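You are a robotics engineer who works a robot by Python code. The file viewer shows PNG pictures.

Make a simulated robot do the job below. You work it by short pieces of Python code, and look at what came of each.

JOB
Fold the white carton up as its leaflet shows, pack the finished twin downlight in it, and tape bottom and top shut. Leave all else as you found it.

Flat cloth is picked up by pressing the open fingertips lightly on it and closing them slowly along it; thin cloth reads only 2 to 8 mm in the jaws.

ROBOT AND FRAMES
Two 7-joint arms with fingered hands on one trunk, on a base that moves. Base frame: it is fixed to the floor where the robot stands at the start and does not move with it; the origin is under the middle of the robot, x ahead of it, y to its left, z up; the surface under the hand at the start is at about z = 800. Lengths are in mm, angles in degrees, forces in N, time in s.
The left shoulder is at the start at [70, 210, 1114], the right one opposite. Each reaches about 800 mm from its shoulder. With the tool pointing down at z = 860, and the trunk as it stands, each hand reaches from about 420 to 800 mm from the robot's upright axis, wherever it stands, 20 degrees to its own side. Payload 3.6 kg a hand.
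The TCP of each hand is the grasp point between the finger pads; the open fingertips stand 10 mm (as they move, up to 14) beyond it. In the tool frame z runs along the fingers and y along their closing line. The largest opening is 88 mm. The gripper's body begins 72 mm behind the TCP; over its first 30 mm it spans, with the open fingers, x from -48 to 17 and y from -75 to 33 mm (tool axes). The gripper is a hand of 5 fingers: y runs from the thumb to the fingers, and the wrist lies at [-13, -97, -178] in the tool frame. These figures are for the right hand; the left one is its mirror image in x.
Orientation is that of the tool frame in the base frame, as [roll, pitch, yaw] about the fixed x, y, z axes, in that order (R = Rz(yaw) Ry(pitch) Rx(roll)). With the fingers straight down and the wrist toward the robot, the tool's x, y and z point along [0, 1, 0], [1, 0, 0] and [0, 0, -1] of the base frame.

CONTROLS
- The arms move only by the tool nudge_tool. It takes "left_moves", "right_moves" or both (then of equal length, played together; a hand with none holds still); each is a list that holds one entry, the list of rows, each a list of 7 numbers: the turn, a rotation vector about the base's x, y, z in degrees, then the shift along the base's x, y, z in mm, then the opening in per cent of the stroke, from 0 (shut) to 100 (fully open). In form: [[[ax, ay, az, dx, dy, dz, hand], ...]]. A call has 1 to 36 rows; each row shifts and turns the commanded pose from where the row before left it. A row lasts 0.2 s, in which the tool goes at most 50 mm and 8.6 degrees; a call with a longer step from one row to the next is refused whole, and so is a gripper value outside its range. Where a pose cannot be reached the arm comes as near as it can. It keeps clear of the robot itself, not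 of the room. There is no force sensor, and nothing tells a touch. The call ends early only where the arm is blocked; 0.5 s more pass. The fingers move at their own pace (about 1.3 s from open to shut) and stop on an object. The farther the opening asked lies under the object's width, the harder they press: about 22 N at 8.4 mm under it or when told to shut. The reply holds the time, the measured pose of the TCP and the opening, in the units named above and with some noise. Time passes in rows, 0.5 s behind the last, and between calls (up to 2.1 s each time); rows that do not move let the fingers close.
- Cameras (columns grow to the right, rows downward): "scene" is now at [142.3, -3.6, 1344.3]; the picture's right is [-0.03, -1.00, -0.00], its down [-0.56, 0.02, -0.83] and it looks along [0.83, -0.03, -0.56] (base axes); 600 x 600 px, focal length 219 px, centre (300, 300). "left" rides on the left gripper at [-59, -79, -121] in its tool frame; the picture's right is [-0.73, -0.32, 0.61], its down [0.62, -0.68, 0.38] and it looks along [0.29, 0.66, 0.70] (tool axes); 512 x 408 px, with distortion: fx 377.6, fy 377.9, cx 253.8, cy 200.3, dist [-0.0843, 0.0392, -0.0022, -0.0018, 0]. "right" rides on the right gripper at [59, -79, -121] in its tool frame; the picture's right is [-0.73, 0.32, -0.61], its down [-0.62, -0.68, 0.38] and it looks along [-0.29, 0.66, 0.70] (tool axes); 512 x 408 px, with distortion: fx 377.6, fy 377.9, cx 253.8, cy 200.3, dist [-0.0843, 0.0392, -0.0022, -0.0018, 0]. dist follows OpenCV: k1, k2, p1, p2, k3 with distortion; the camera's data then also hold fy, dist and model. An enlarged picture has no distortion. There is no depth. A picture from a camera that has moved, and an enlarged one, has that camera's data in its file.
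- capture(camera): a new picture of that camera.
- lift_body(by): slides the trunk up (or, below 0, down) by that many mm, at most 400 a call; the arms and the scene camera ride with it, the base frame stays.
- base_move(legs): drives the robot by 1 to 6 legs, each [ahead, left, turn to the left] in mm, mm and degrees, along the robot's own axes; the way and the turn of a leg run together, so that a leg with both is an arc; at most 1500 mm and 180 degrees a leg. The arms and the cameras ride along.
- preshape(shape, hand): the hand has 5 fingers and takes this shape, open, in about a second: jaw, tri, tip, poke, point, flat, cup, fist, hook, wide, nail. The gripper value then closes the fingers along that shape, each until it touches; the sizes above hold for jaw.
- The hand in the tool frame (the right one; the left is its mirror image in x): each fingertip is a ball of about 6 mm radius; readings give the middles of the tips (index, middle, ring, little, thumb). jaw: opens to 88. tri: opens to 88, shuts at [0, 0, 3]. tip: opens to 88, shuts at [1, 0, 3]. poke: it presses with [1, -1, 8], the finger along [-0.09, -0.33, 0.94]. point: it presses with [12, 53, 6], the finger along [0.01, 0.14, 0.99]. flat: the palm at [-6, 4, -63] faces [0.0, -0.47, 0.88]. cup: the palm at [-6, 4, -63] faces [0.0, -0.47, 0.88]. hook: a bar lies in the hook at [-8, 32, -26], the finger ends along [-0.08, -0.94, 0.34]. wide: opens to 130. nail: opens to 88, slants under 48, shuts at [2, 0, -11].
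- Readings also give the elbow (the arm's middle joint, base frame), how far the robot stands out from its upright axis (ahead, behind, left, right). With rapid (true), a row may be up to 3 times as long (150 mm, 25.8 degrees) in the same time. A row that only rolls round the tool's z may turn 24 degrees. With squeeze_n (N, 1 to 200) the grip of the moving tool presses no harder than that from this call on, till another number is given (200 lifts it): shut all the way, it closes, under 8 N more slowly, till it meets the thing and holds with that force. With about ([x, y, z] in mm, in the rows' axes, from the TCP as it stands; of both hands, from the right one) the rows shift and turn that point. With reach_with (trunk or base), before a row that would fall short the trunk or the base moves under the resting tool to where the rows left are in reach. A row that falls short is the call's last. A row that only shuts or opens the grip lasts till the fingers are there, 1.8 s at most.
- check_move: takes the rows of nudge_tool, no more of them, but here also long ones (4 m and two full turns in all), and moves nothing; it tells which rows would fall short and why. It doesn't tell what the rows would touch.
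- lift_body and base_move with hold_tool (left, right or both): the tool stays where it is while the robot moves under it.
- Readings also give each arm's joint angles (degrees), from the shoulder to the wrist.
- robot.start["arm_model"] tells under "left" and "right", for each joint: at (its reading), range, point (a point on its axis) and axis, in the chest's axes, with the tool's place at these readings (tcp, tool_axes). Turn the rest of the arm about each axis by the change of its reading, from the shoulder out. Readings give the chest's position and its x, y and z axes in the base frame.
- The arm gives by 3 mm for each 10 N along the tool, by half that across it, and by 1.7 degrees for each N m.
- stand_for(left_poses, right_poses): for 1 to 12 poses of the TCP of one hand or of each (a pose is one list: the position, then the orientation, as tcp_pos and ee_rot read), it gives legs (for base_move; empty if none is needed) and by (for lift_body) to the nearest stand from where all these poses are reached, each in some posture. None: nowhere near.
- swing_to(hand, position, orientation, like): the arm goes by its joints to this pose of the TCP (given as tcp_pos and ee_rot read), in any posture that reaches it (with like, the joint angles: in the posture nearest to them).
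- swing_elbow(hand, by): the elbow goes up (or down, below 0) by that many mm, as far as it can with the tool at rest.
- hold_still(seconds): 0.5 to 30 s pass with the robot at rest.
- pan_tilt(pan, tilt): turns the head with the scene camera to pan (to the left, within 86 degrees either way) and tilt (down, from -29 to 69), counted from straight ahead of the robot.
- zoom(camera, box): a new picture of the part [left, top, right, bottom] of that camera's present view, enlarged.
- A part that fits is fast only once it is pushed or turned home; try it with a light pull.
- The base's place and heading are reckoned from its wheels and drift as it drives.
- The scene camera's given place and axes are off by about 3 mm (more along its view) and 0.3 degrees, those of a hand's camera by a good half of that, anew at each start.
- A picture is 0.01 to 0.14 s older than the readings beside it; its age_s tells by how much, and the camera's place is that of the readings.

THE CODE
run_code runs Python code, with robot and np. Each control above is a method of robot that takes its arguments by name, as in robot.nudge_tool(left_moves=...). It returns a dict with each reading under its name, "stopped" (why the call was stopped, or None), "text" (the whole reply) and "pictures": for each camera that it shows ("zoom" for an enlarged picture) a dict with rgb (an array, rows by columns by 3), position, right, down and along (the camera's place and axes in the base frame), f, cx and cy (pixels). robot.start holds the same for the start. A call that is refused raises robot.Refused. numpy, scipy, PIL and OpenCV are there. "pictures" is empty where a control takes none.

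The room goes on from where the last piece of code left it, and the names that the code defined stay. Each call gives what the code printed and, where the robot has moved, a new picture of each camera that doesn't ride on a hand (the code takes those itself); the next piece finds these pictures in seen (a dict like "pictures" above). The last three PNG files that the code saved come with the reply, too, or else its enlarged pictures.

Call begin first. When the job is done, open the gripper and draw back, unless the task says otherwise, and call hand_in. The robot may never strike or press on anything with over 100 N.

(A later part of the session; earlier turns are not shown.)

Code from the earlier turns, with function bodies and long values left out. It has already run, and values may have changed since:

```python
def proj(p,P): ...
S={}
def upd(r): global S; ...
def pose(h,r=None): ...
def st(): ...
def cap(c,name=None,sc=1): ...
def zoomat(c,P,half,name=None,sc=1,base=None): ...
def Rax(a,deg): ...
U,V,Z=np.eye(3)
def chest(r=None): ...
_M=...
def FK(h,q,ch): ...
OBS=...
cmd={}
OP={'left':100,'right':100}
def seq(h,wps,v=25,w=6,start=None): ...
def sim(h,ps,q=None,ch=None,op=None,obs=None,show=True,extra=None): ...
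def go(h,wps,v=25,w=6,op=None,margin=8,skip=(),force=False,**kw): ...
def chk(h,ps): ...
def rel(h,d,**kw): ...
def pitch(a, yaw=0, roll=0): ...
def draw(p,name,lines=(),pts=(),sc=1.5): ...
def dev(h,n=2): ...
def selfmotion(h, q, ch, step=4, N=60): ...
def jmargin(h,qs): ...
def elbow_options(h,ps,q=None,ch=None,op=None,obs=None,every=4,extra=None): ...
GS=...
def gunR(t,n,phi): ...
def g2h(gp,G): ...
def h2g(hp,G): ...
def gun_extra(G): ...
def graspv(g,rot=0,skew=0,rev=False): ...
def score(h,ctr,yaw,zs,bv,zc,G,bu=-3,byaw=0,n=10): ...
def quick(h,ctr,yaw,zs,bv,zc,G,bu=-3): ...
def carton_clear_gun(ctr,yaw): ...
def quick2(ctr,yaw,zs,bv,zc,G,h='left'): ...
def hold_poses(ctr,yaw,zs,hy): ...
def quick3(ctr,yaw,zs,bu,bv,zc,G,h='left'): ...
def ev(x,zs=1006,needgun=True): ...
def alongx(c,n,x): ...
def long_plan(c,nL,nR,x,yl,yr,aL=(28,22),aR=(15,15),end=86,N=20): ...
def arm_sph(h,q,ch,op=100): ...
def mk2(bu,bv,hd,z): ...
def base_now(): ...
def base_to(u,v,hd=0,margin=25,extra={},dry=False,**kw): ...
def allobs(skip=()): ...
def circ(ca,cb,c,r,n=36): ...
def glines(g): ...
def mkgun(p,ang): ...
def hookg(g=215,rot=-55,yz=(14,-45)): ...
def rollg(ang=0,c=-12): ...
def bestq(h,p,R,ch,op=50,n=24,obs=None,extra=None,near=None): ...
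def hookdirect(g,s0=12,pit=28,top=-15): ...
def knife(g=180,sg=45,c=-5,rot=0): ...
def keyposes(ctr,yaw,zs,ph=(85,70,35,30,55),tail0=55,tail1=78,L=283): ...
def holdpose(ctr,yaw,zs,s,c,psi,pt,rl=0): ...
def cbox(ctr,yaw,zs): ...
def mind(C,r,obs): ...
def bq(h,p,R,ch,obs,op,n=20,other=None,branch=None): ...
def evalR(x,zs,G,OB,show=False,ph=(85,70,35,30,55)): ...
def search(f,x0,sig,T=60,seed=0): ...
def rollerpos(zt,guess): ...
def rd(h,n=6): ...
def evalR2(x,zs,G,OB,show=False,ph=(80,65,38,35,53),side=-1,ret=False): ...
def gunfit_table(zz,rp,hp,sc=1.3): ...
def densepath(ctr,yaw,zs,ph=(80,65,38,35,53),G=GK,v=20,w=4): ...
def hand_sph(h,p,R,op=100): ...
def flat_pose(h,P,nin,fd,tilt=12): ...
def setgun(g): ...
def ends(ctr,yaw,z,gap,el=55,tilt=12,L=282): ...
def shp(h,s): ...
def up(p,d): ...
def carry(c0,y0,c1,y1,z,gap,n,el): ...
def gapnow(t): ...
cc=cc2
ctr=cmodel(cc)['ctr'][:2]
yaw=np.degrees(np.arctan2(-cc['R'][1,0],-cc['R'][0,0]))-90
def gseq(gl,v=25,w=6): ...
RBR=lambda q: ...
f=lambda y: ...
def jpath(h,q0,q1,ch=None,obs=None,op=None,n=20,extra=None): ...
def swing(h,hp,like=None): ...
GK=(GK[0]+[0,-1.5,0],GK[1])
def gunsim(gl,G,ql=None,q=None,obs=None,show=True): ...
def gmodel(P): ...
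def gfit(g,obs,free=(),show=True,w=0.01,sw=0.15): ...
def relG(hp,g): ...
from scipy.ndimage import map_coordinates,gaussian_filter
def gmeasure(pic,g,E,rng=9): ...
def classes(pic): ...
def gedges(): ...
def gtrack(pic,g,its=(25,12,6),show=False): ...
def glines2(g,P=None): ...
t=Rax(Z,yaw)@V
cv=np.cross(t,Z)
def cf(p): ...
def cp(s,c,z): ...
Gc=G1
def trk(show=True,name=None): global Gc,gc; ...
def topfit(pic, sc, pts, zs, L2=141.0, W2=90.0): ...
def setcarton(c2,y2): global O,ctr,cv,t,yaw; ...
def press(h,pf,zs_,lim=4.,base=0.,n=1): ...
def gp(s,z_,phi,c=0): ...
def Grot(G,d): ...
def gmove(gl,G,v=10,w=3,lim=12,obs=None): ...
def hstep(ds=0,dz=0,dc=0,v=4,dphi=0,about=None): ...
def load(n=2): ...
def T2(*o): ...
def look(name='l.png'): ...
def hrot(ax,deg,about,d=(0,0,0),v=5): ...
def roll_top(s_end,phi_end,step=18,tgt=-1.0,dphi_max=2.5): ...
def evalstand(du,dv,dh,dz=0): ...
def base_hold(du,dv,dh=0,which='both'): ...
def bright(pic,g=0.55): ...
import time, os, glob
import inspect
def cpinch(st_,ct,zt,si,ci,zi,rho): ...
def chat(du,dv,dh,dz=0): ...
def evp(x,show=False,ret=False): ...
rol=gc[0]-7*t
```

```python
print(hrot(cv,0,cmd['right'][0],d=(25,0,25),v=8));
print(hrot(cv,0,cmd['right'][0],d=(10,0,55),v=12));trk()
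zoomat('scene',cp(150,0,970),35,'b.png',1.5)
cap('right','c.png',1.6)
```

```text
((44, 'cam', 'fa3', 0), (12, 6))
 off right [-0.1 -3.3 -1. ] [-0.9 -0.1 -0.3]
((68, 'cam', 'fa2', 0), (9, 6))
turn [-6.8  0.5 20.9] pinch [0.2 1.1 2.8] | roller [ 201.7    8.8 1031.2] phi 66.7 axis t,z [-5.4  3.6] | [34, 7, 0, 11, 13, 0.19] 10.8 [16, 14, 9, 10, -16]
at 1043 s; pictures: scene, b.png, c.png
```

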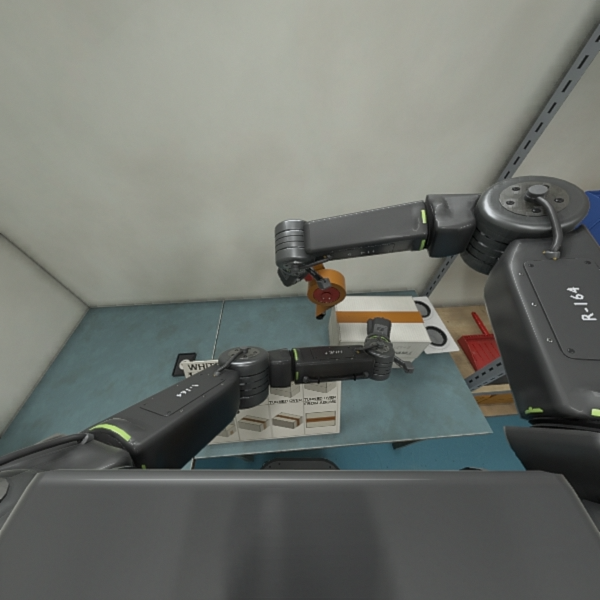

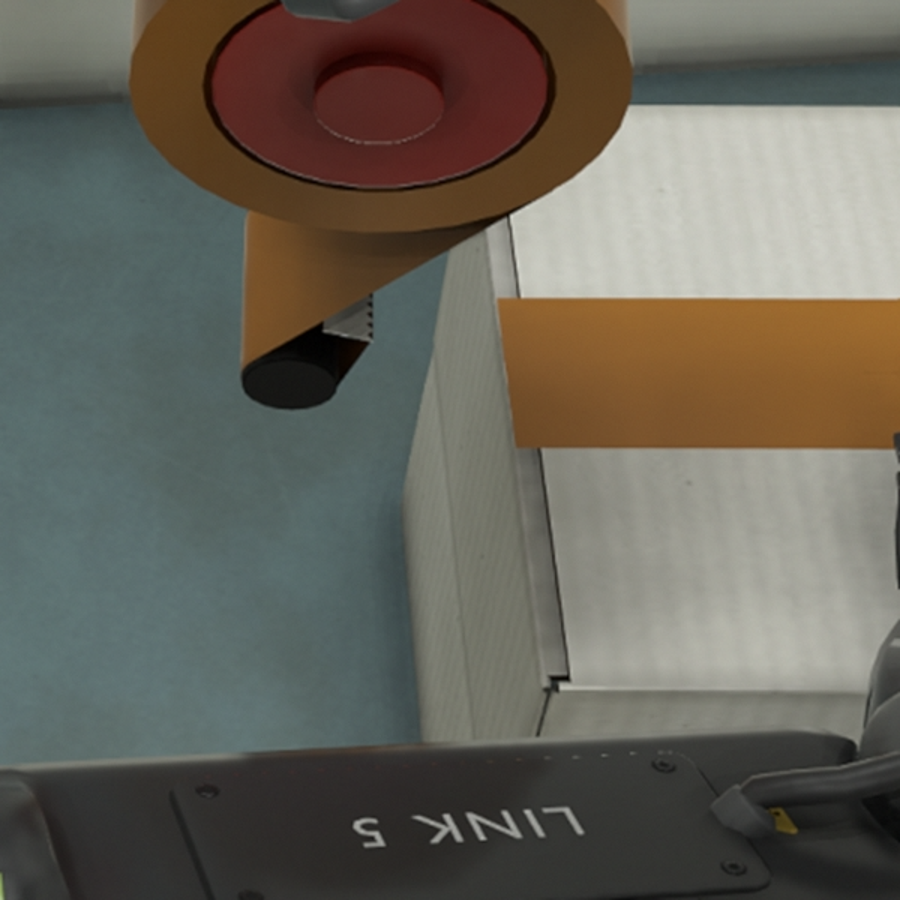

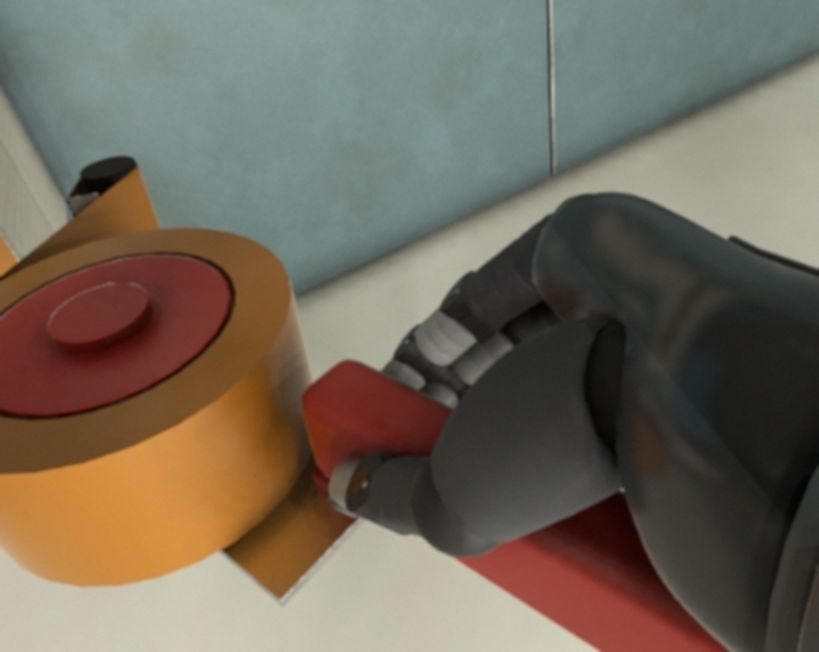

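```python
src='''
def evS(x,zs,K,G,OB,show=False,ret=False,cost=None,br=None):
    cu,cv_,yaw,bu,bv,hd,zc,psi,pt,hs,hc,rl=x
    ch=(np.array([bu,bv,zc]),Rax(Z,hd));out=[];Q={}
    cb=cbox((cu,cv_),yaw,zs);cor=cb[0]+np.array([[a,b,z_] for a in(-90,0,90) for b in(-142,-70,0,70,142) for z_ in(-cb[2][2]+5,-cb[2][2]+75,cb[2][2])])@cb[1].T
    d=mind(cor,0,{k:v for k,v in OB.items() if k!='table'});out.append((d[0]+15,'carton-'+d[1]))
    out.append((cor[:,1].min()+538+10,'edge'));out.append((1402-zc+40,'trunk'));out.append((cor[:,0].min()-196,'edge'))
    out.append((130-abs(hs)+30,'hs'));out.append((75-abs(hc)+30,'hc'));out.append((abs(hc)-20+30,'hc'));out.append((40-np.hypot(pt-15,rl*.7)+30,'tilt'))
    bc=np.array([[222,227],[222,-227],[-222,227],[-222,-227]])@Rax(Z,hd)[:2,:2].T+[bu,bv]
    out.append((110-bu+40 if bc[:,1].min()>-480 else 200-bc[:,0].max()+20,'base'))
    o2=dict(OB);o2['carton']=cb;CC=[];rr=[];tt=Rax(Z,yaw)@V;o=np.array([cu,cv_,zs]);q=None
    for i,(s,z_,f) in enumerate(K):
        g=(o+s*tt+z_*Z,gunR(tt,Z,f));Cg=g[0]+GS[:,:3]@g[1].T;d=mind(Cg,GS[:,3],OB);out.append((d[0]+10,f'gun{i}-'+d[1]))
        hp=g2h(g,G);C,r,n=hand_sph('right',*hp,20);d=mind(C,r,o2);out.append((d[0]+5,f'hand{i}-'+d[1]))
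        if min(out)[0]<-30 and not show: return min(out)[0]-130,min(out)
        b=bq('right',*hp,ch,o2,20,n=12,branch=br);out.append((b[0],f'R{i}-'+b[1]));Q[i]=b[2]
        if show: print(i,b[:2],b[2] is not None and b[2].round().tolist())
        if b[2] is None: return -120+5*i,out[-1]
        CC+=[b[3],Cg];rr+=[b[4],GS[:,3]]
    hp=holdpose((cu,cv_),yaw,zs,hs,hc,psi-yaw,pt,rl);C,r,n=hand_sph('left',*hp,0);d=mind(C,r,OB);out.append((d[0]+5,'lh-'+d[1]))
    b=bq('left',*hp,ch,o2,0,n=12,other=(np.vstack(CC),np.concatenate(rr)));out.append((b[0],'L-'+b[1]));Q['L']=b[2]
    if show: print('L',b[:2],b[2] is not None and b[2].round().tolist())
    v=np.array([o[0] for o in out]);m=v.min()
    if show: print([(round(a),b) for a,b in sorted(out)[:10]])
    if ret: return Q
    return m-6*np.log(np.exp(-(v-m)/6).sum())-(cost(x) if cost else 0),min(out)
'''
open('lib13.py','a').write(src);exec(src)
KS=[(-153.5,-55,135),(-110,20,148)]
G0=Grot(GK,3)
import multiprocessing as mp
print(os.cpu_count())
for seed,x0 in enumerate(([580,-170,-40,-60,-130,0,1350,-20,20,-60,-60,0],[560,-150,-20,-60,-200,10,1350,-20,20,-60,-60,0])):
    f=lambda x: evS(x,1005,KS,G0,OBS,cost=lambda x:0.15*abs(x[2]))
    x,fx,n=search(f,x0,[20,20,6,25,25,6,25,12,6,20,8,8],T=25,seed=seed);print(x.round(1).tolist(),fx,n);evS(x,1005,KS,G0,OBS,True)
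```

```text
2
[489.8, -164.5, -26.9, -113.7, -155.5, 3.7, 1370.3, -16.1, 8.8, -33.7, -48.1, -0.2] (np.float64(46.948676528332214), (np.float64(56.92781148014416), 'hc')) 549
0 (82.5, 'j4') [10.0, 81.0, -63.0, 111.0, 77.0, 43.0, -46.0]
1 (82.5, 'j4') [-25.0, 59.0, -10.0, 111.0, 46.0, 30.0, -22.0]
L (69.61353583926696, 'other') [79.0, 13.0, -113.0, 90.0, 26.0, -52.0, 91.0]
[(57, 'hc'), (58, 'hc'), (64, 'tilt'), (69, 'lh-leaflet'), (70, 'L-other'), (71, 'carton-leafback'), (72, 'trunk'), (72, 'gun0-dl'), (82, 'R0-j4'), (82, 'R1-j4')]
[495.9, -166.7, -25.7, -124.4, -201.8, 2.3, 1362.9, -7.8, 19.9, -40.5, -47.1, -5.4] (np.float64(46.19640879295389), (np.float64(57.10821602994549), 'hc')) 453
0 (80.0, 'j4') [32.0, 75.0, -80.0, 112.0, 85.0, 38.0, -54.0]
1 (80.0, 'j4') [36.0, 73.0, -83.0, 112.0, 83.0, 48.0, -47.0]
L (62.5, 'j6') [79.0, 21.0, -118.0, 96.0, 7.0, -56.0, 112.0]
[(57, 'hc'), (58, 'hc'), (62, 'L-j6'), (64, 'tilt'), (65, 'gun0-dl'), (69, 'lh-leaflet'), (72, 'carton-dl'), (78, 'gun1-shelf'), (79, 'trunk'), (79, 'hand0-shelf')]
at 1043 s; pictures: none, as the robot has not moved
```

```python
for KS_ in ([(-153.5,-55,120),(-153.5,10,120)],[(-153.5,-55,135),(-110,20,148)]):
    f=lambda y: evS(np.r_[520,-213,-3.2,y],1005,KS_,G0,OBS)
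    y,fx,n=search(f,[-60,-100,0,1370,-20,20,0,-60,0],[25,25,6,25,12,6,20,8,8],T=15);print(y.round(1).tolist(),fx,n);evS(np.r_[520,-213,-3.2,y],1005,KS_,G0,OBS,True)
print(OBS['shelf'],OBS['leaflet'],OBS['leafback'],OBS['dl'],OBS['brace'])
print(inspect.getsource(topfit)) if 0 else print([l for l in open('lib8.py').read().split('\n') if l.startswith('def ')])
```

```text
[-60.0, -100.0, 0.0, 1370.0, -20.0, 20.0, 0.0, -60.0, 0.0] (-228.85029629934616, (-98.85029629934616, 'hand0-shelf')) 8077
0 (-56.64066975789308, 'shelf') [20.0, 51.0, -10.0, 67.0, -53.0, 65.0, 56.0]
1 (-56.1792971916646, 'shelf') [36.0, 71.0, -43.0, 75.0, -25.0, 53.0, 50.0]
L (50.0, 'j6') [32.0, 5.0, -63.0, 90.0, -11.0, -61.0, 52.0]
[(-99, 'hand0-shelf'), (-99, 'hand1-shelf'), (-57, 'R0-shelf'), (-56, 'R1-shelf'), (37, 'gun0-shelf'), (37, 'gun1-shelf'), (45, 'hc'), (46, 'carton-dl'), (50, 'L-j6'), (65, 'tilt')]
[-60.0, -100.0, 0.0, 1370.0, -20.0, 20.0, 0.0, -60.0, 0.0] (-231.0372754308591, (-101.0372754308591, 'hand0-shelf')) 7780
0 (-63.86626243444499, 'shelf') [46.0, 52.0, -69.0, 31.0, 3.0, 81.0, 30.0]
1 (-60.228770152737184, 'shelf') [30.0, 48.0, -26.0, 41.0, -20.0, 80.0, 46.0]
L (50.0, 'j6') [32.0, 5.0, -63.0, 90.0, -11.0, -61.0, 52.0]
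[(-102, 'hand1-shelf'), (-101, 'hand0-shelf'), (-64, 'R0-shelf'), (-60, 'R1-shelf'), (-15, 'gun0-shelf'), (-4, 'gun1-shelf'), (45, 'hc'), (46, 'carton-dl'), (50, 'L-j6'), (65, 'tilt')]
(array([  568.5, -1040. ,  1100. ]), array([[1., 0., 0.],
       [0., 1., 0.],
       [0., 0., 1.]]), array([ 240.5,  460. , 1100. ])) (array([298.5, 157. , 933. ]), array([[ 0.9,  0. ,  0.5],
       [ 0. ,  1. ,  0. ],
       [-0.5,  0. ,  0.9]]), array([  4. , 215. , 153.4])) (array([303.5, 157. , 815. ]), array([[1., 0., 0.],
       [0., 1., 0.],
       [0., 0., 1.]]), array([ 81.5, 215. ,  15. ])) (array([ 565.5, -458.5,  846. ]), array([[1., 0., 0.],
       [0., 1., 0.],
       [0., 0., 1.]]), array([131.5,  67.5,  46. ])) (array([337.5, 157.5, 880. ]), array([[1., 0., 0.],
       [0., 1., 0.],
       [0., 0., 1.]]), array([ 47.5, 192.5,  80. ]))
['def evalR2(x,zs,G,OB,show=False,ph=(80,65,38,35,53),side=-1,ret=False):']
at 1043 s; pictures: none, as the robot has not moved
```

```python
trk()
gl=[gp(150,1060,70,0),gp(0,1070,85,0),(np.array([430,-250,1080.]),gunR(Rax(Z,-15)@V,Z,100)),(np.array([350,-230,1080.]),gunR(Rax(Z,-27)@V,Z,120))]
ps=seq('right',[g2h(g,Gc) for g in gl],20,4)
r=gunsim([h2g(p,Gc) for p in ps],Gc,obs=allobs())
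print(np.round(r[1][::5]).astype(int))
print(chk('right',ps))
```

```text
turn [-6.7  0.5 20.9] pinch [0.1 1.1 2.8] | roller [ 201.7    8.7 1031.1] phi 66.8 axis t,z [-5.4  3.6] | [34, 7, 0, 11, 13, 0.21] 10.8 [16, 14, 9, 10, -16]
right 28 rows; unreachable [] 0 | clear {'cAD': (64, 'held', 17), 'cADb': (13, 'held', 4), 'cDCb': (62, 'held', 17), 'cBCb': (12, 'held', 4), 'cAB': (49, 'held', 2), 'cABb': (48, 'held', 2)} | q [108, 132, -110, 133, -60, 44, 78]
 jm (11, 4) to left (7, 'gun', 'cam', 27)
[[ 103   20 -106  103 -113   69  150]
 [ 106   39 -105  112 -106   63  135]
 [ 106   59 -104  113  -97   56  117]
 [ 105   77 -102  115  -86   52  102]
 [ 106   98 -102  123  -77   50   96]
 [ 107  122 -107  131  -66   43   85]]
every row is in reach
right fingertips at the last pose, as now bent (base frame): [[348.0, -264.0, 1218.0], [355.0, -269.0, 1225.0], [359.0, -277.0, 1238.0], [361.0, -277.0, 1253.0], [342.0, -295.0, 1214.0]]
at 1043 s; pictures: scene
```

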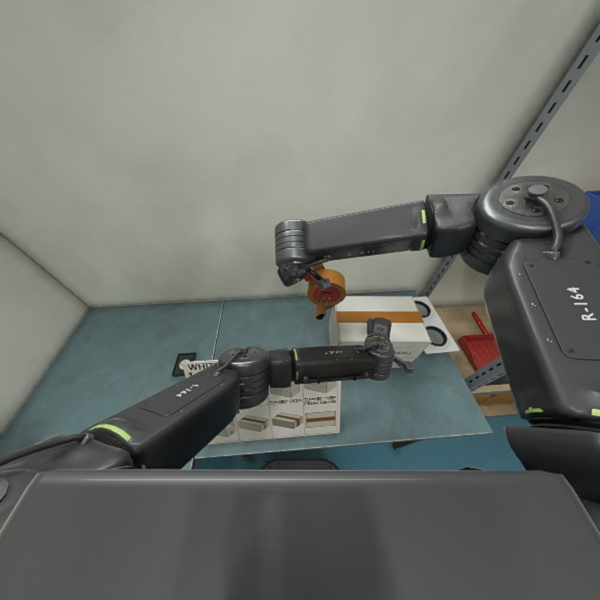

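```python
print(cc['f']);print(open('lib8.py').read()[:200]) 
for k in('ADb','BCb','ABb','DCb'): cc['f'][k]=90
gl=[gp(150,1060,70,0),gp(0,1070,85,0),gp(-130,1080,95,0)]
gmove(gl,Gc,v=20,w=4,obs=allobs());trk();st()
rel('left',[0,0,25],v=6);rel('left',[-20,20,60],v=15);st()
zoomat('scene',cp(0,0,1000),70,'a.png',1.5)
```

```text
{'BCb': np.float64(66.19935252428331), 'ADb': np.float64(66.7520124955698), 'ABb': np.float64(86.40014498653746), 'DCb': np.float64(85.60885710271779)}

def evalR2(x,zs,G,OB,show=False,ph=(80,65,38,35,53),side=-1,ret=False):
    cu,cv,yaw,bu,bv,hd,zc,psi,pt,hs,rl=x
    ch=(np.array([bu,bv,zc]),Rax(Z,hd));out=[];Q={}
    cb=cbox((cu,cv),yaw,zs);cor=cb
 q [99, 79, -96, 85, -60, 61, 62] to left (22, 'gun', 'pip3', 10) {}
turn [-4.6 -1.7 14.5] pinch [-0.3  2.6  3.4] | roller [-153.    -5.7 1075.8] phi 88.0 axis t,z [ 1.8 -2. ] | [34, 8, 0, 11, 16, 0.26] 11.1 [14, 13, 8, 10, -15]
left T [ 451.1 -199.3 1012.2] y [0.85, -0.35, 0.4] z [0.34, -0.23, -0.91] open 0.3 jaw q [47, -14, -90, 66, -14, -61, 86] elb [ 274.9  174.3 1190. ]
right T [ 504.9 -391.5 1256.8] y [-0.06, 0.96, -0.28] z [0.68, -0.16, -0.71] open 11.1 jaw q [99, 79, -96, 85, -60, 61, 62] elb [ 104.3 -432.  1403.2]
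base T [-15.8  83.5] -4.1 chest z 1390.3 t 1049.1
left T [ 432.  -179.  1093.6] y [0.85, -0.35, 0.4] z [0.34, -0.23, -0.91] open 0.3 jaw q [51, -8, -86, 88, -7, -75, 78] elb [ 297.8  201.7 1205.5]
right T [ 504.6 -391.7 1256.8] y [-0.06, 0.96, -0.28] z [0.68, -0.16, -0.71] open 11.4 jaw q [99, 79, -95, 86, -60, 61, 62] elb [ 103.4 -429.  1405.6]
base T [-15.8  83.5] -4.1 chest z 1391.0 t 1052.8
at 1053 s; pictures: scene, a.png
```

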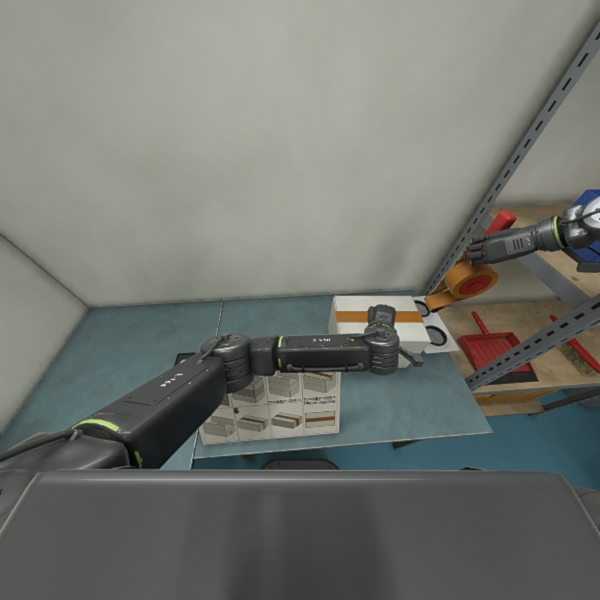

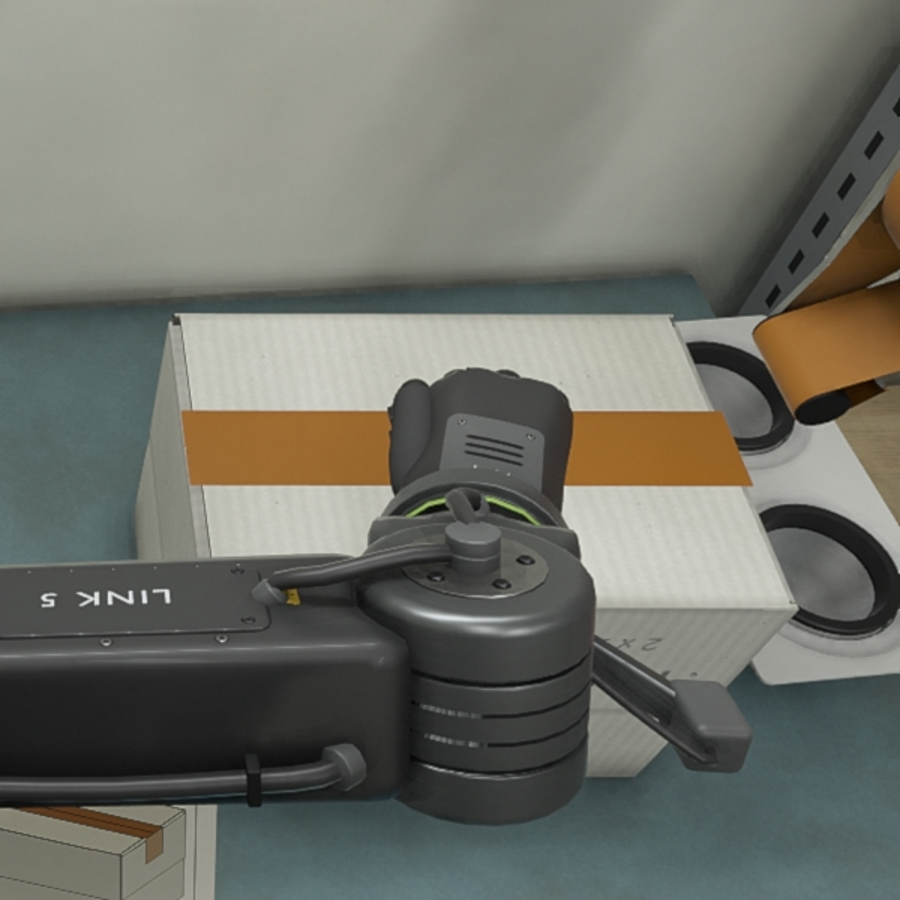

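```python
src='''
import cv2
def tapepose(zs=1005.,guess=None,name=None,cam='scene',half=75):
    c0=np.r_[(ctr[:2] if guess is None else guess[:2]),zs];y0=yaw if guess is None else guess[2]
    p=zoomat(cam,c0,half) if cam=='scene' else cap(cam)
    g=np.arange(-260,260,1.)+.5;UU,VV=np.meshgrid(g,g,indexing='ij');P=np.c_[c0[0]+UU.ravel(),c0[1]+VV.ravel(),np.full(UU.size,zs)]
    uv=proj(p,P);im=np.stack([map_coordinates(p['rgb'][...,k].astype(float),[uv[:,1]-.5,uv[:,0]-.5],order=1) for k in range(3)],1)
    m=((im[:,0]+4)/(im[:,2]+4)>1.7)&(im[:,1]/(im[:,0]+1)>0.45)&(im[:,0]>50)
    def score(x):
        tt=Rax(Z,x[2])@V;d=P[m,:2]-x[:2];s=d@tt[:2];c=d@np.array([tt[1],-tt[0]])
        return -(1/(1+np.exp(np.clip((np.abs(s)-142)/x[3],-30,30)))/(1+np.exp(np.clip((np.abs(c)-24)/x[3],-30,30)))).sum()
    from scipy.optimize import minimize
    best=None
    for dy in(-40,-20,0,20,40):
        x=np.array([c0[0],c0[1],y0+dy])
        for w in(12,4,1.5): x=minimize(lambda y:score(np.r_[y,w]),x,method='Nelder-Mead',options=dict(initial_simplex=x+np.vstack([np.zeros(3),np.eye(3)*w]),xatol=.05,fatol=.5)).x
        if best is None or score(np.r_[x,1.5])<best[0]: best=(score(np.r_[x,1.5]),x)
    x=best[1];tt=Rax(Z,x[2])@V;cc_=np.cross(tt,Z);o=np.r_[x[:2],zs];d=P[m]-o;s=d@tt;c=d@cc_;k=(np.abs(c)<30)&(np.abs(s)<160)
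    print('tape pose',x.round(1),'fill %.2f'%(-best[0]/284/48),'s',np.percentile(s[k],[.2,99.8]).round(1),'c',np.percentile(c[k],[1,99]).round(1))
    if name: draw(p,name,[np.array([o+a*tt*142+b*cc_*w for a,b in((1,1),(1,-1),(-1,-1),(-1,1),(1,1))]) for w in(24,90)],sc=1.5)
    return x
'''
open('lib13.py','a').write(src);exec(src)
go('left',[(np.array([400,60,1230.]),pitch(35,-20,0)),(np.array([380,330,1260.]),pitch(45,0,0))],v=25);st()
x=tapepose(name='a.png')
zoomat('scene',np.array([300,157,940.]),95,'b.png',2)
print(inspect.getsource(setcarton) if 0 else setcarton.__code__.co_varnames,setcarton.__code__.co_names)
```

```text
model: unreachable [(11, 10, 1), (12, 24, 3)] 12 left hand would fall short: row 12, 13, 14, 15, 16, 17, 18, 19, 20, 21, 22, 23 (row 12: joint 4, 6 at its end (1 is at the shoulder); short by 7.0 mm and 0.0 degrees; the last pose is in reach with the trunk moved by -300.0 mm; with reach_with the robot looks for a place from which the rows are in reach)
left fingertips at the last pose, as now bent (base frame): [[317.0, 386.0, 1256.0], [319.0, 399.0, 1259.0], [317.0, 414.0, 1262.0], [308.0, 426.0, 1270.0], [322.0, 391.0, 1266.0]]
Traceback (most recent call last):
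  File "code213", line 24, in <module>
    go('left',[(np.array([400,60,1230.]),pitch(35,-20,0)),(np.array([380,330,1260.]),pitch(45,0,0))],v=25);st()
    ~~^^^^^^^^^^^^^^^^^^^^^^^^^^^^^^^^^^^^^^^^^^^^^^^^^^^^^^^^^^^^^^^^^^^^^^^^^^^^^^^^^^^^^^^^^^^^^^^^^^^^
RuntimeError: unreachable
at 1053 s; pictures: scene
```

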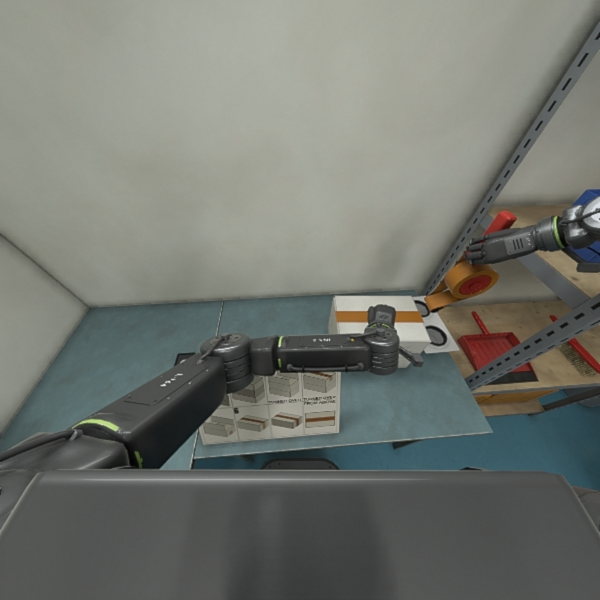

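```python
go('left',[(np.array([500,0,1170.]),pitch(28,-25,-5)),(np.array([540,280,1170.]),pitch(30,-10,0))],v=25);st()
x=tapepose(name='a.png')
zoomat('scene',np.array([300,157,940.]),95,'b.png',2)
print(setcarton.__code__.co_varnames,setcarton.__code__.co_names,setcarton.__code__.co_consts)
```

```text
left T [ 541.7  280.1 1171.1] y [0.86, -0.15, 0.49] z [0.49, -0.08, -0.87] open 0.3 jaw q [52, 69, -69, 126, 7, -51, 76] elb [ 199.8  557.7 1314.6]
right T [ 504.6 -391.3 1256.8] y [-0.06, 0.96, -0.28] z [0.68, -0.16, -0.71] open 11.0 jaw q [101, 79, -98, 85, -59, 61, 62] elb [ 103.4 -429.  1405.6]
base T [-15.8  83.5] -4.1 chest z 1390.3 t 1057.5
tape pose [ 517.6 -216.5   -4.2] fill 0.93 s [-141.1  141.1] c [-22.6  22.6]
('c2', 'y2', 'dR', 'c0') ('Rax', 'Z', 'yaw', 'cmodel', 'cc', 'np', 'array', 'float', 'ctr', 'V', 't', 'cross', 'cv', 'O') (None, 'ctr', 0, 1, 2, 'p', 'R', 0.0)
at 1058 s; pictures: scene, a.png, b.png
```

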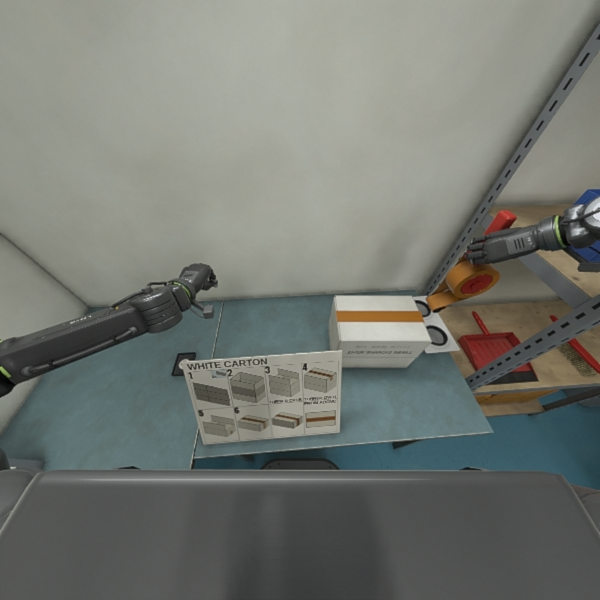

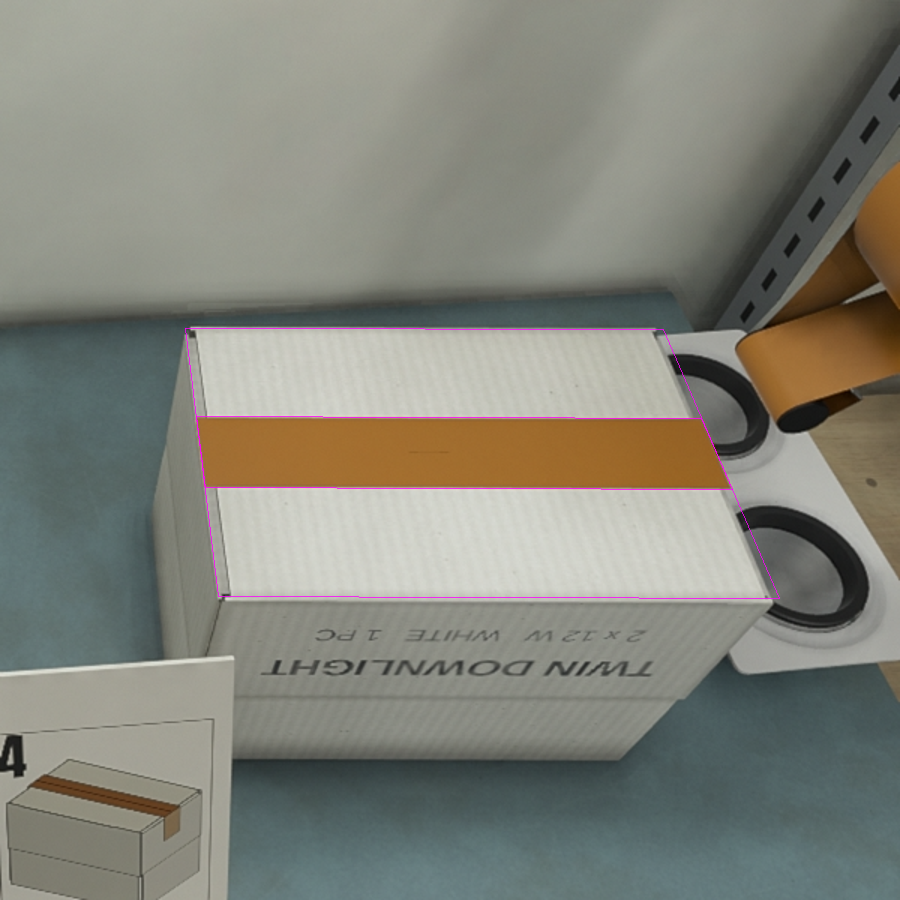

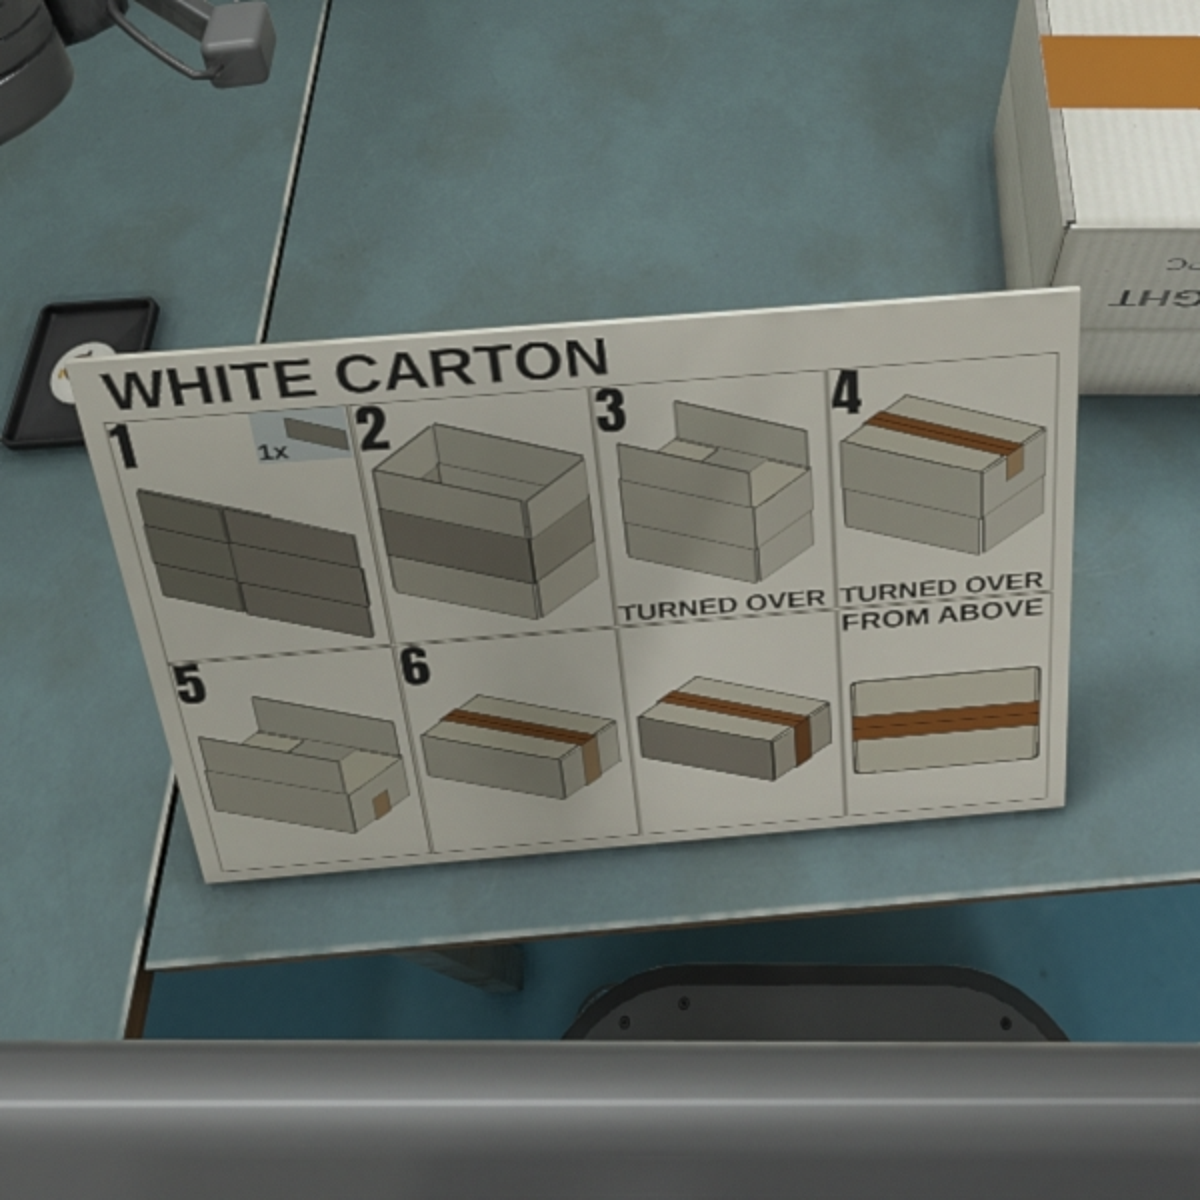

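```python
setcarton(x[:2],x[2]);print(ctr,yaw)
ch0=chest();b0,h0=base_now()
def frombase(p,R,b1,h1):
    # pose given for stand (b1,h1) -> same pose relative to the present base
    b,h=base_now();Q=Rax(Z,h-h1);return np.r_[b,0]+Q@(p-np.r_[b1,0]),Q@R
tt=Rax(Z,-27)@V
gpk=(np.array([495,-165,1060.])-290*tt,gunR(tt,Z,130))
g1=frombase(*gpk,np.array([-114,-160.]),0)
print(g1[0],g2h(g1,G0)[0])
ps=seq('right',[g2h(g1,Gc)],20,4)
r=gunsim([h2g(p,Gc) for p in ps],Gc,obs=allobs());print(np.round(r[1][::3]).astype(int))
elbow_options('right',ps,op=15,obs=allobs(),extra=gun_extra(Gc))
```

```text
[ 517.6 -216.5] -4.224045209749595
[ 441.5 -213.4 1060. ] [ 365.5 -333.5 1175.8]
right 13 rows; unreachable [] 0 | clear {'cAD': (45, 'held', 9), 'cADb': (42, 'held', 7), 'cDC': (61, 'held', 1), 'cDCb': (46, 'held', 7), 'cBCb': (49, 'held', 3), 'cABb': (67, 'held', 12)} | q [108, 118, -129, 122, -19, 20, 41]
 jm (18, 3) to left (449, 'gun', 'cam', 12)
[[ 100   82  -98   88  -57   58   63]
 [  96   91 -100   99  -51   46   65]
 [  94  100 -104  108  -42   34   61]
 [  98  108 -115  116  -29   25   51]
 [ 108  118 -129  122  -19   20   41]]
 dz -84 bad 0 jm (7, 6) cADb (42, 'held', 7) [-36, 39, 42, 122, -73, 46, 84]
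 dz -63 bad 0 jm (13, 6) cADb (42, 'held', 7) [69, 110, -103, 122, 36, 23, -8]
 dz -46 bad 0 jm (16, 6) cADb (42, 'held', 7) [76, 111, -109, 122, 29, 22, -2]
 dz -33 bad 0 jm (18, 6) cADb (42, 'held', 7) [84, 112, -114, 122, 20, 21, 6]
 dz -23 bad 0 jm (20, 6) cADb (42, 'held', 7) [91, 113, -119, 122, 10, 20, 15]
 dz -13 bad 0 jm (21, 6) cADb (42, 'held', 7) [98, 115, -123, 122, -1, 19, 25]
 dz -4 bad 0 jm (20, 3) cADb (42, 'held', 7) [105, 117, -127, 122, -13, 20, 36]
 dz 5 bad 0 jm (17, 3) cADb (42, 'held', 7) [111, 119, -130, 122, -25, 21, 46]
 dz 14 bad 0 jm (14, 3) cADb (42, 'held', 7) [117, 122, -133, 122, -37, 24, 57]
 dz 25 bad 0 jm (11, 3) cADb (42, 'held', 7) [124, 126, -136, 122, -49, 27, 66]
 dz 39 bad 0 jm (6, 3) cADb (42, 'held', 7) [132, 131, -137, 122, -59, 33, 75]
at 1058 s; pictures: none, as the robot has not moved
```

```python
g1=(g1[0]+[0,0,20],g1[1])
gmove([g1],Gc,v=20,w=4,obs=allobs());trk();st()
for q in selfmotion('right',S['right_joint angles'],chest())[::4]: print(q.round().tolist(),FK('right',q,chest())[2][3].round())
```

```text
q [104, 119, -121, 125, -27, 20, 52] to left (442, 'gun', 'cam', 12) {}
turn [-5.  -2.2  7. ] pinch [-2.7  2.6  2.1] | roller [ -16.   -84.  1058.7] phi 119.1 axis t,z [-26.4  -0.4] | [34, 8, 0, 11, 16, 0.21] 10.7 [13, 13, 12, 13, -15]
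left T [ 541.7  280.4 1171.3] y [0.86, -0.15, 0.49] z [0.49, -0.08, -0.87] open 0.3 jaw q [53, 69, -70, 126, 8, -51, 76] elb [ 200.   557.3 1312.7]
right T [ 364.2 -329.1 1196.6] y [0.41, 0.81, 0.42] z [0.78, -0.07, -0.62] open 10.7 jaw q [104, 119, -121, 125, -27, 20, 52] elb [ -94.1 -405.2 1340.4]
base T [-15.8  83.5] -4.1 chest z 1385.0 t 1061.4
[153.0, 146.0, -134.0, 125.0, -81.0, 57.0, 92.0] [ -66. -313. 1160.]
[144.0, 139.0, -135.0, 125.0, -75.0, 47.0, 90.0] [ -86. -338. 1195.]
[136.0, 133.0, -134.0, 125.0, -68.0, 39.0, 86.0] [ -98. -359. 1232.]
[127.0, 128.0, -132.0, 125.0, -59.0, 32.0, 80.0] [-103. -376. 1265.]
[120.0, 124.0, -129.0, 125.0, -50.0, 27.0, 72.0] [-103. -387. 1293.]
[112.0, 121.0, -126.0, 125.0, -40.0, 23.0, 64.0] [-101. -396. 1316.]
[106.0, 119.0, -122.0, 125.0, -29.0, 21.0, 55.0] [ -98. -401. 1335.]
[100.0, 117.0, -119.0, 125.0, -19.0, 19.0, 45.0] [ -94. -406. 1351.]
[94.0, 116.0, -115.0, 125.0, -8.0, 19.0, 36.0] [ -90. -409. 1366.]
[88.0, 115.0, -111.0, 125.0, 2.0, 18.0, 26.0] [ -85. -412. 1379.]
[81.0, 114.0, -107.0, 125.0, 12.0, 19.0, 17.0] [ -80. -414. 1392.]
[74.0, 113.0, -102.0, 125.0, 22.0, 20.0, 8.0] [ -73. -416. 1406.]
[66.0, 113.0, -96.0, 125.0, 32.0, 21.0, -1.0] [ -66. -418. 1420.]
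[57.0, 113.0, -90.0, 125.0, 40.0, 23.0, -8.0] [ -57. -419. 1434.]
[47.0, 113.0, -83.0, 125.0, 48.0, 26.0, -15.0] [ -46. -419. 1450.]
[37.0, 113.0, -76.0, 125.0, 56.0, 29.0, -21.0] [ -33. -419. 1466.]
[26.0, 115.0, -69.0, 125.0, 62.0, 34.0, -26.0] [ -17. -417. 1484.]
[15.0, 117.0, -62.0, 125.0, 68.0, 39.0, -30.0] [   3. -413. 1502.]
[4.0, 120.0, -56.0, 125.0, 73.0, 45.0, -33.0] [  28. -407. 1520.]
[-7.0, 125.0, -51.0, 125.0, 79.0, 52.0, -35.0] [  60. -397. 1538.]
[-18.0, 130.0, -47.0, 125.0, 84.0, 61.0, -37.0] [  97. -383. 1553.]
[-28.0, 137.0, -46.0, 125.0, 88.0, 71.0, -38.0] [ 139. -363. 1561.]
at 1061 s; pictures: scene
```

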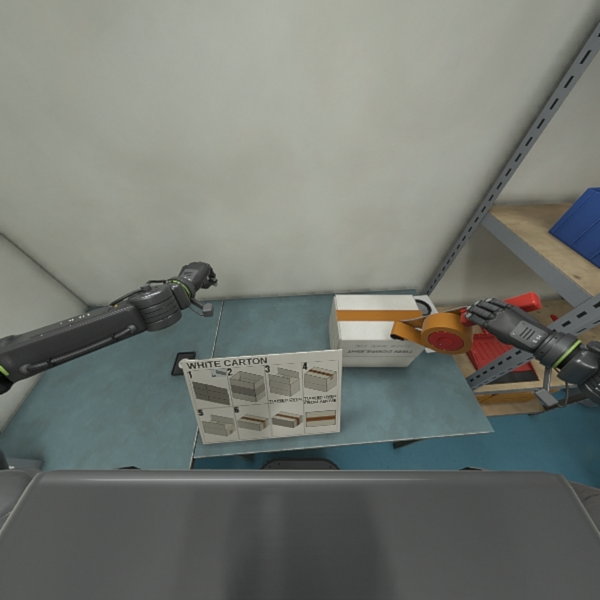

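```python
base_to(-120,-130,0,extra={'right':gun_extra(Gc)})
x=tapepose(name='a.png');trk()
```

```text
base clear {('right', 'shelf'): (33, 'held'), ('right', 'cAD'): (47, 'held'), ('right', 'cADb'): (46, 'held'), ('right', 'cDC'): (59, 'held'), ('right', 'cDCb'): (50, 'held')}
left T [ 424.5  108.4 1171.2] y [0.87, -0.09, 0.49] z [0.49, -0.05, -0.87] open 0.3 jaw q [53, 69, -70, 126, 8, -51, 76] elb [  63.2  360.2 1312.7]
right T [ 288.2 -513.5 1197.8] y [0.35, 0.84, 0.42] z [0.79, -0.02, -0.62] open 10.7 jaw q [104, 119, -121, 125, -27, 20, 52] elb [-166.8 -616.7 1339.6]
base T [-117.9 -119.4] 0.0 chest z 1384.8 t 1064.1
tape pose [ 517.  -217.2   -4.3] fill 0.92 s [-140.8  140.9] c [-22.5  22.5]
turn [-3.1 -2.9  5.8] pinch [-4.4  4.4  2.5] | roller [-204.5 -158.7 1054.3] phi 118.7 axis t,z [-20.8  -0.2] | [34, 8, 0, 11, 15, 0.24] 10.7 [13, 13, 11, 11, -16]
at 1064 s; pictures: scene, a.png
```

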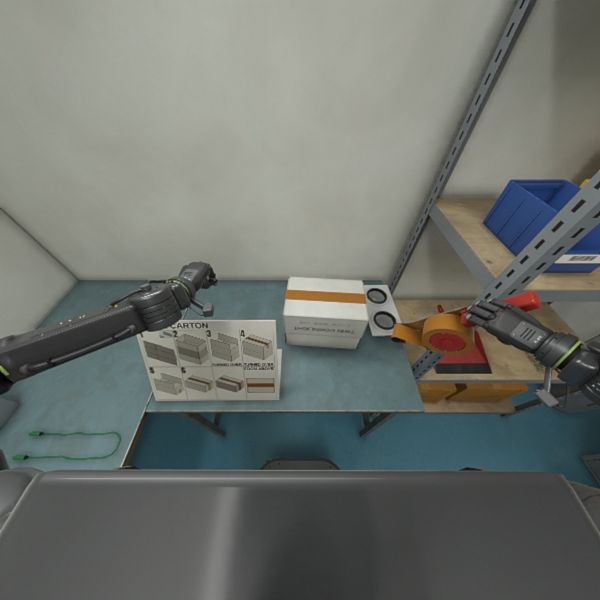

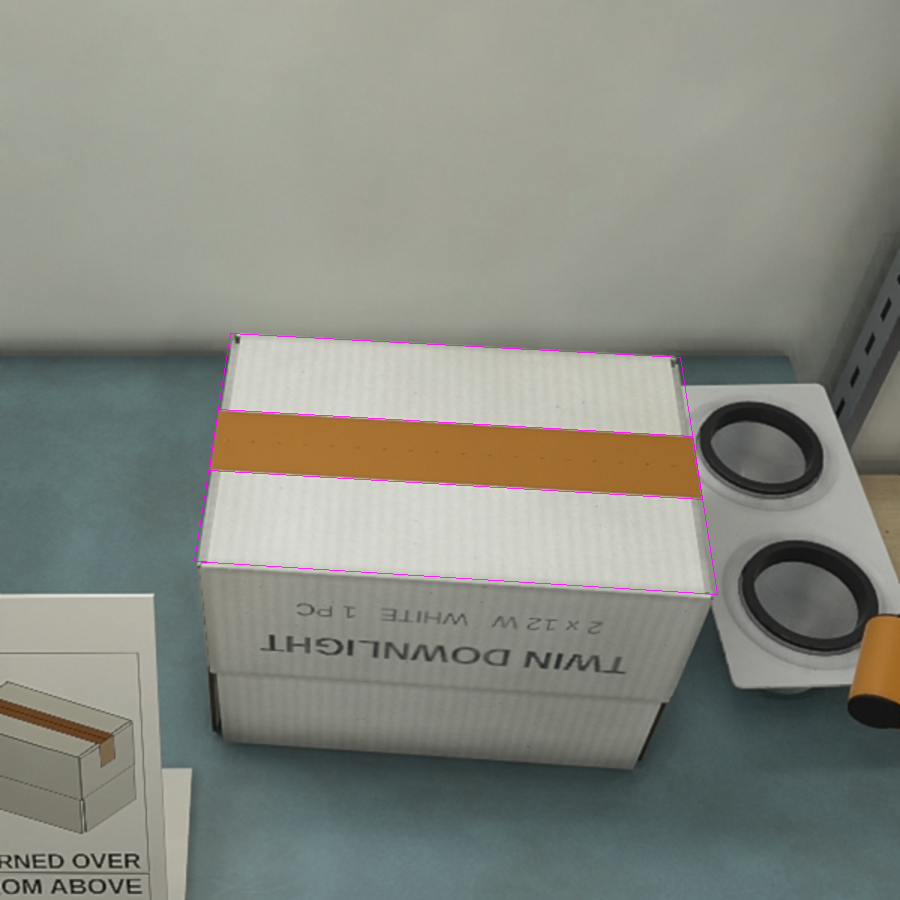

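```python
src='''
def pushsim(x,paths,zs=1005,mu=0.8,rho=150):
    # paths: list over time of (C,r,names); x=(u,v,yaw); quasi-static sliding
    x=np.array(x,float);out=[];used={};top=999
    for (C0,_,_),(C1,r,n) in zip(paths[:-1],paths[1:]):
        N=max(1,int(np.abs(C1-C0).max()/0.7))
        for k in range(1,N+1):
            C=C0+(C1-C0)*k/N;dC=(C1-C0)/N
            R2=Rax(Z,x[2])[:2,:2];L=(C[:,:2]-x[:2])@R2;cl=np.clip(L,[-90.5,-142],[90.5,142]);dz=np.clip(C[:,2]-zs,0,None)
            dh=np.linalg.norm(L-cl,axis=1);gap=np.hypot(dh,dz)-r;i=int(gap.argmin())
            if gap[i]>=0: continue
            if dh[i]<1e-6 or dz[i]>dh[i]: used['TOP-'+n[i]]=1;continue
            nn=R2@((cl[i]-L[i])/dh[i]);tg=np.array([-nn[1],nn[0]]);rr=R2@cl[i];pp=np.array([-rr[1],rr[0]]);M=np.eye(2)+np.outer(pp,pp)/rho**2
            f=np.linalg.solve(M,-gap[i]*nn+(dC[i,:2]@tg)*tg)
            if f@nn<=0 or abs(f@tg)>mu*(f@nn):
                e=nn+mu*np.sign(f@tg)*tg;den=nn@M@e
                if den<0.2: e=nn;den=nn@M@e
                f=e*(-gap[i])/den
            x[:2]+=f;x[2]+=np.degrees(pp@f)/rho**2;used[n[i]]=(cl[i].round().tolist(),round(C[i,2]))
        out.append(x.copy())
    return np.array(out),used
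def ccl(xs,zs=1005,OB=None):
    m=(999,)
    for x in xs:
        cb=cbox(x[:2],x[2],zs);cor=cb[0]+np.array([[a,b,z_] for a in(-90,-45,0,45,90) for b in(-142,-70,0,70,142) for z_ in(-cb[2][2]+5,-cb[2][2]+75,cb[2][2])])@cb[1].T
        m=min(m,mind(cor,0,{k:v for k,v in (OB or OBS).items() if k!='table'}))
    return round(m[0]),m[1]
def lpush(ps,x0,zs=1005,op=0,q=None,ch=None,G=None):
    H=[hand_sph('left',*p,op) for p in ps]
    for mu in(0.5,1.0):
        xs,used=pushsim(x0,H,zs,mu);print(' mu',mu,xs[-1].round(1),used,ccl(xs[::2],zs))
    qs,bad,best=sim('left',ps,q=q,ch=ch,op=op);print(' jm',jmargin('left',qs),'to right',toright(qs,op,ch))
def toright(qs,op=0,ch=None):
    ch=ch or chest();C,r,n=arm_sph('right',S['right_joint angles'],ch,OP['right'])
    if HOLD: C=np.vstack([C,h2g(pose('right'),Gc)[0]+GS[:,:3]@h2g(pose('right'),Gc)[1].T]);r=np.r_[r,GS[:,3]];n=n+['gun']*len(GS)
    m=(999,)
    for i,q in enumerate(qs):
        A,ra,na=arm_sph('left',q,ch,op);D=np.linalg.norm(A[:,None]-C[None],axis=2)-ra[:,None]-r[None];a,b=np.unravel_index(D.argmin(),D.shape);m=min(m,(round(D.min()),na[a],n[b],i))
    return m
HOLD=True
'''
open('lib13.py','a').write(src);exec(src)
setcarton(x[:2],x[2]);x0=x.copy()
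for R in (pitch(35,0,0),pitch(30,10,15),pitch(30,10,-15),pitch(35,-15,-25)):
    print(R[:,2].round(2),R[:,1].round(2))
    p0=cp(-200,-55,965)
    ps=seq('left',[(np.array([450,-150,1130.]),R),(p0+[0,0,110],R),(p0,R),(p0+[-60,125,0],R)],12,4)
    lpush(ps,x0)
```

```text
[ 0.6  0.  -0.8] [0.8 0.  0.6]
 mu 0.5 [ 510.  -145.7  -24.8] {'l': ([-71.0, -142.0], 979)} (25, 'dl')
 mu 1.0 [ 508.2 -145.5  -25.3] {'l': ([-68.0, -142.0], 979)} (25, 'dl')
left 67 rows; unreachable [(39, 18, 1), (40, 69, 7), (41, 96, 10)] 24 | clear {'table': (9, 'i', 49), 'leaflet': (32, 'fa4', 53), 'brace': (51, 'fa4', 53)} | q [38, -12, -91, 58, -35, -74, 101]
 jm (-9, 4) to right (18, 'cam', 'gun', 50)
[ 0.4  0.3 -0.8] [0.8 0.1 0.5]
 mu 0.5 [ 510.8 -154.8  -23.9] {'l': ([-83.0, -142.0], 986)} (25, 'dl')
 mu 1.0 [ 509.1 -154.8  -24.3] {'l': ([-80.0, -142.0], 986)} (25, 'dl')
left 67 rows; unreachable [(26, 3, 2), (27, 4, 3), (28, 6, 4)] 41 | clear {'table': (-7, 'pip1', 49), 'leaflet': (9, 'pip2', 49), 'leafback': (-2, 'r', 53), 'brace': (26, 'r', 53)} | q [31, -22, -73, 48, -44, -80, 87]
 jm (1, 2) to right (10, 'cam', 'gun', 43)
[ 0.5 -0.2 -0.8] [0.8 0.1 0.5]
 mu 0.5 [ 509.8 -140.7  -25.6] {'pip3': ([-67.0, -142.0], 998)} (25, 'dl')
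 mu 1.0 [ 507.6 -140.4  -26.2] {'pip3': ([-63.0, -142.0], 998)} (25, 'dl')
left 67 rows; unreachable [(40, 5, 1), (41, 58, 6), (42, 132, 15)] 27 | clear {'table': (54, 'th', 62), 'leaflet': (31, 'fa4', 54), 'brace': (49, 'fa4', 57)} | q [33, -22, -140, 3, -32, -51, 167]
 jm (-9, 4) to right (-3, 'cam', 'gun', 45)
[ 0.4 -0.5 -0.7] [ 0.8 -0.2  0.6]
 mu 0.5 [ 541.4 -141.   -14.9] {'TOP-palm4': 1, 'palm4': ([-90.0, -128.0], 1015), 'TOP-palm2': 1, 'pp2': ([-90.0, -139.0], 1006), 'TOP-pp2': 1, 'pip3': ([-90.0, -142.0], 993)} (25, 'dl')
 mu 1.0 [ 537.4 -132.9  -18.7] {'TOP-palm4': 1, 'palm4': ([-90.0, -128.0], 1015), 'TOP-palm2': 1, 'pp2': ([-90.0, -139.0], 1006), 'TOP-pp2': 1, 'pip3': ([-90.0, -142.0], 993)} (25, 'dl')
left 67 rows; unreachable [(50, 7, 0), (51, 11, 1), (52, 28, 2)] 7 | clear {'dl': (63, 'th', 57)} | q [40, 7, -89, 72, -48, -36, 122]
 jm (1, 2) to right (18, 'cam', 'gun', 50)
at 1064 s; pictures: none, as the robot has not moved
```

```python
upd(robot.pan_tilt(pan=-75,tilt=40));cap('scene','a.png',1.5)
upd(robot.pan_tilt(pan=0,tilt=50))
print(_M['right'][5].tolist(),_M['left'][5].tolist())
```

```text
[[-66.0, 170.0], [-23.0, 147.0], [-147.0, 147.0], [2.0, 144.0], [-164.0, 164.0], [-81.0, 81.0], [-172.0, 172.0]] [[-66.0, 170.0], [-23.0, 147.0], [-147.0, 147.0], [2.0, 144.0], [-164.0, 164.0], [-81.0, 81.0], [-172.0, 172.0]]
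at 1068 s; pictures: scene, a.png
```

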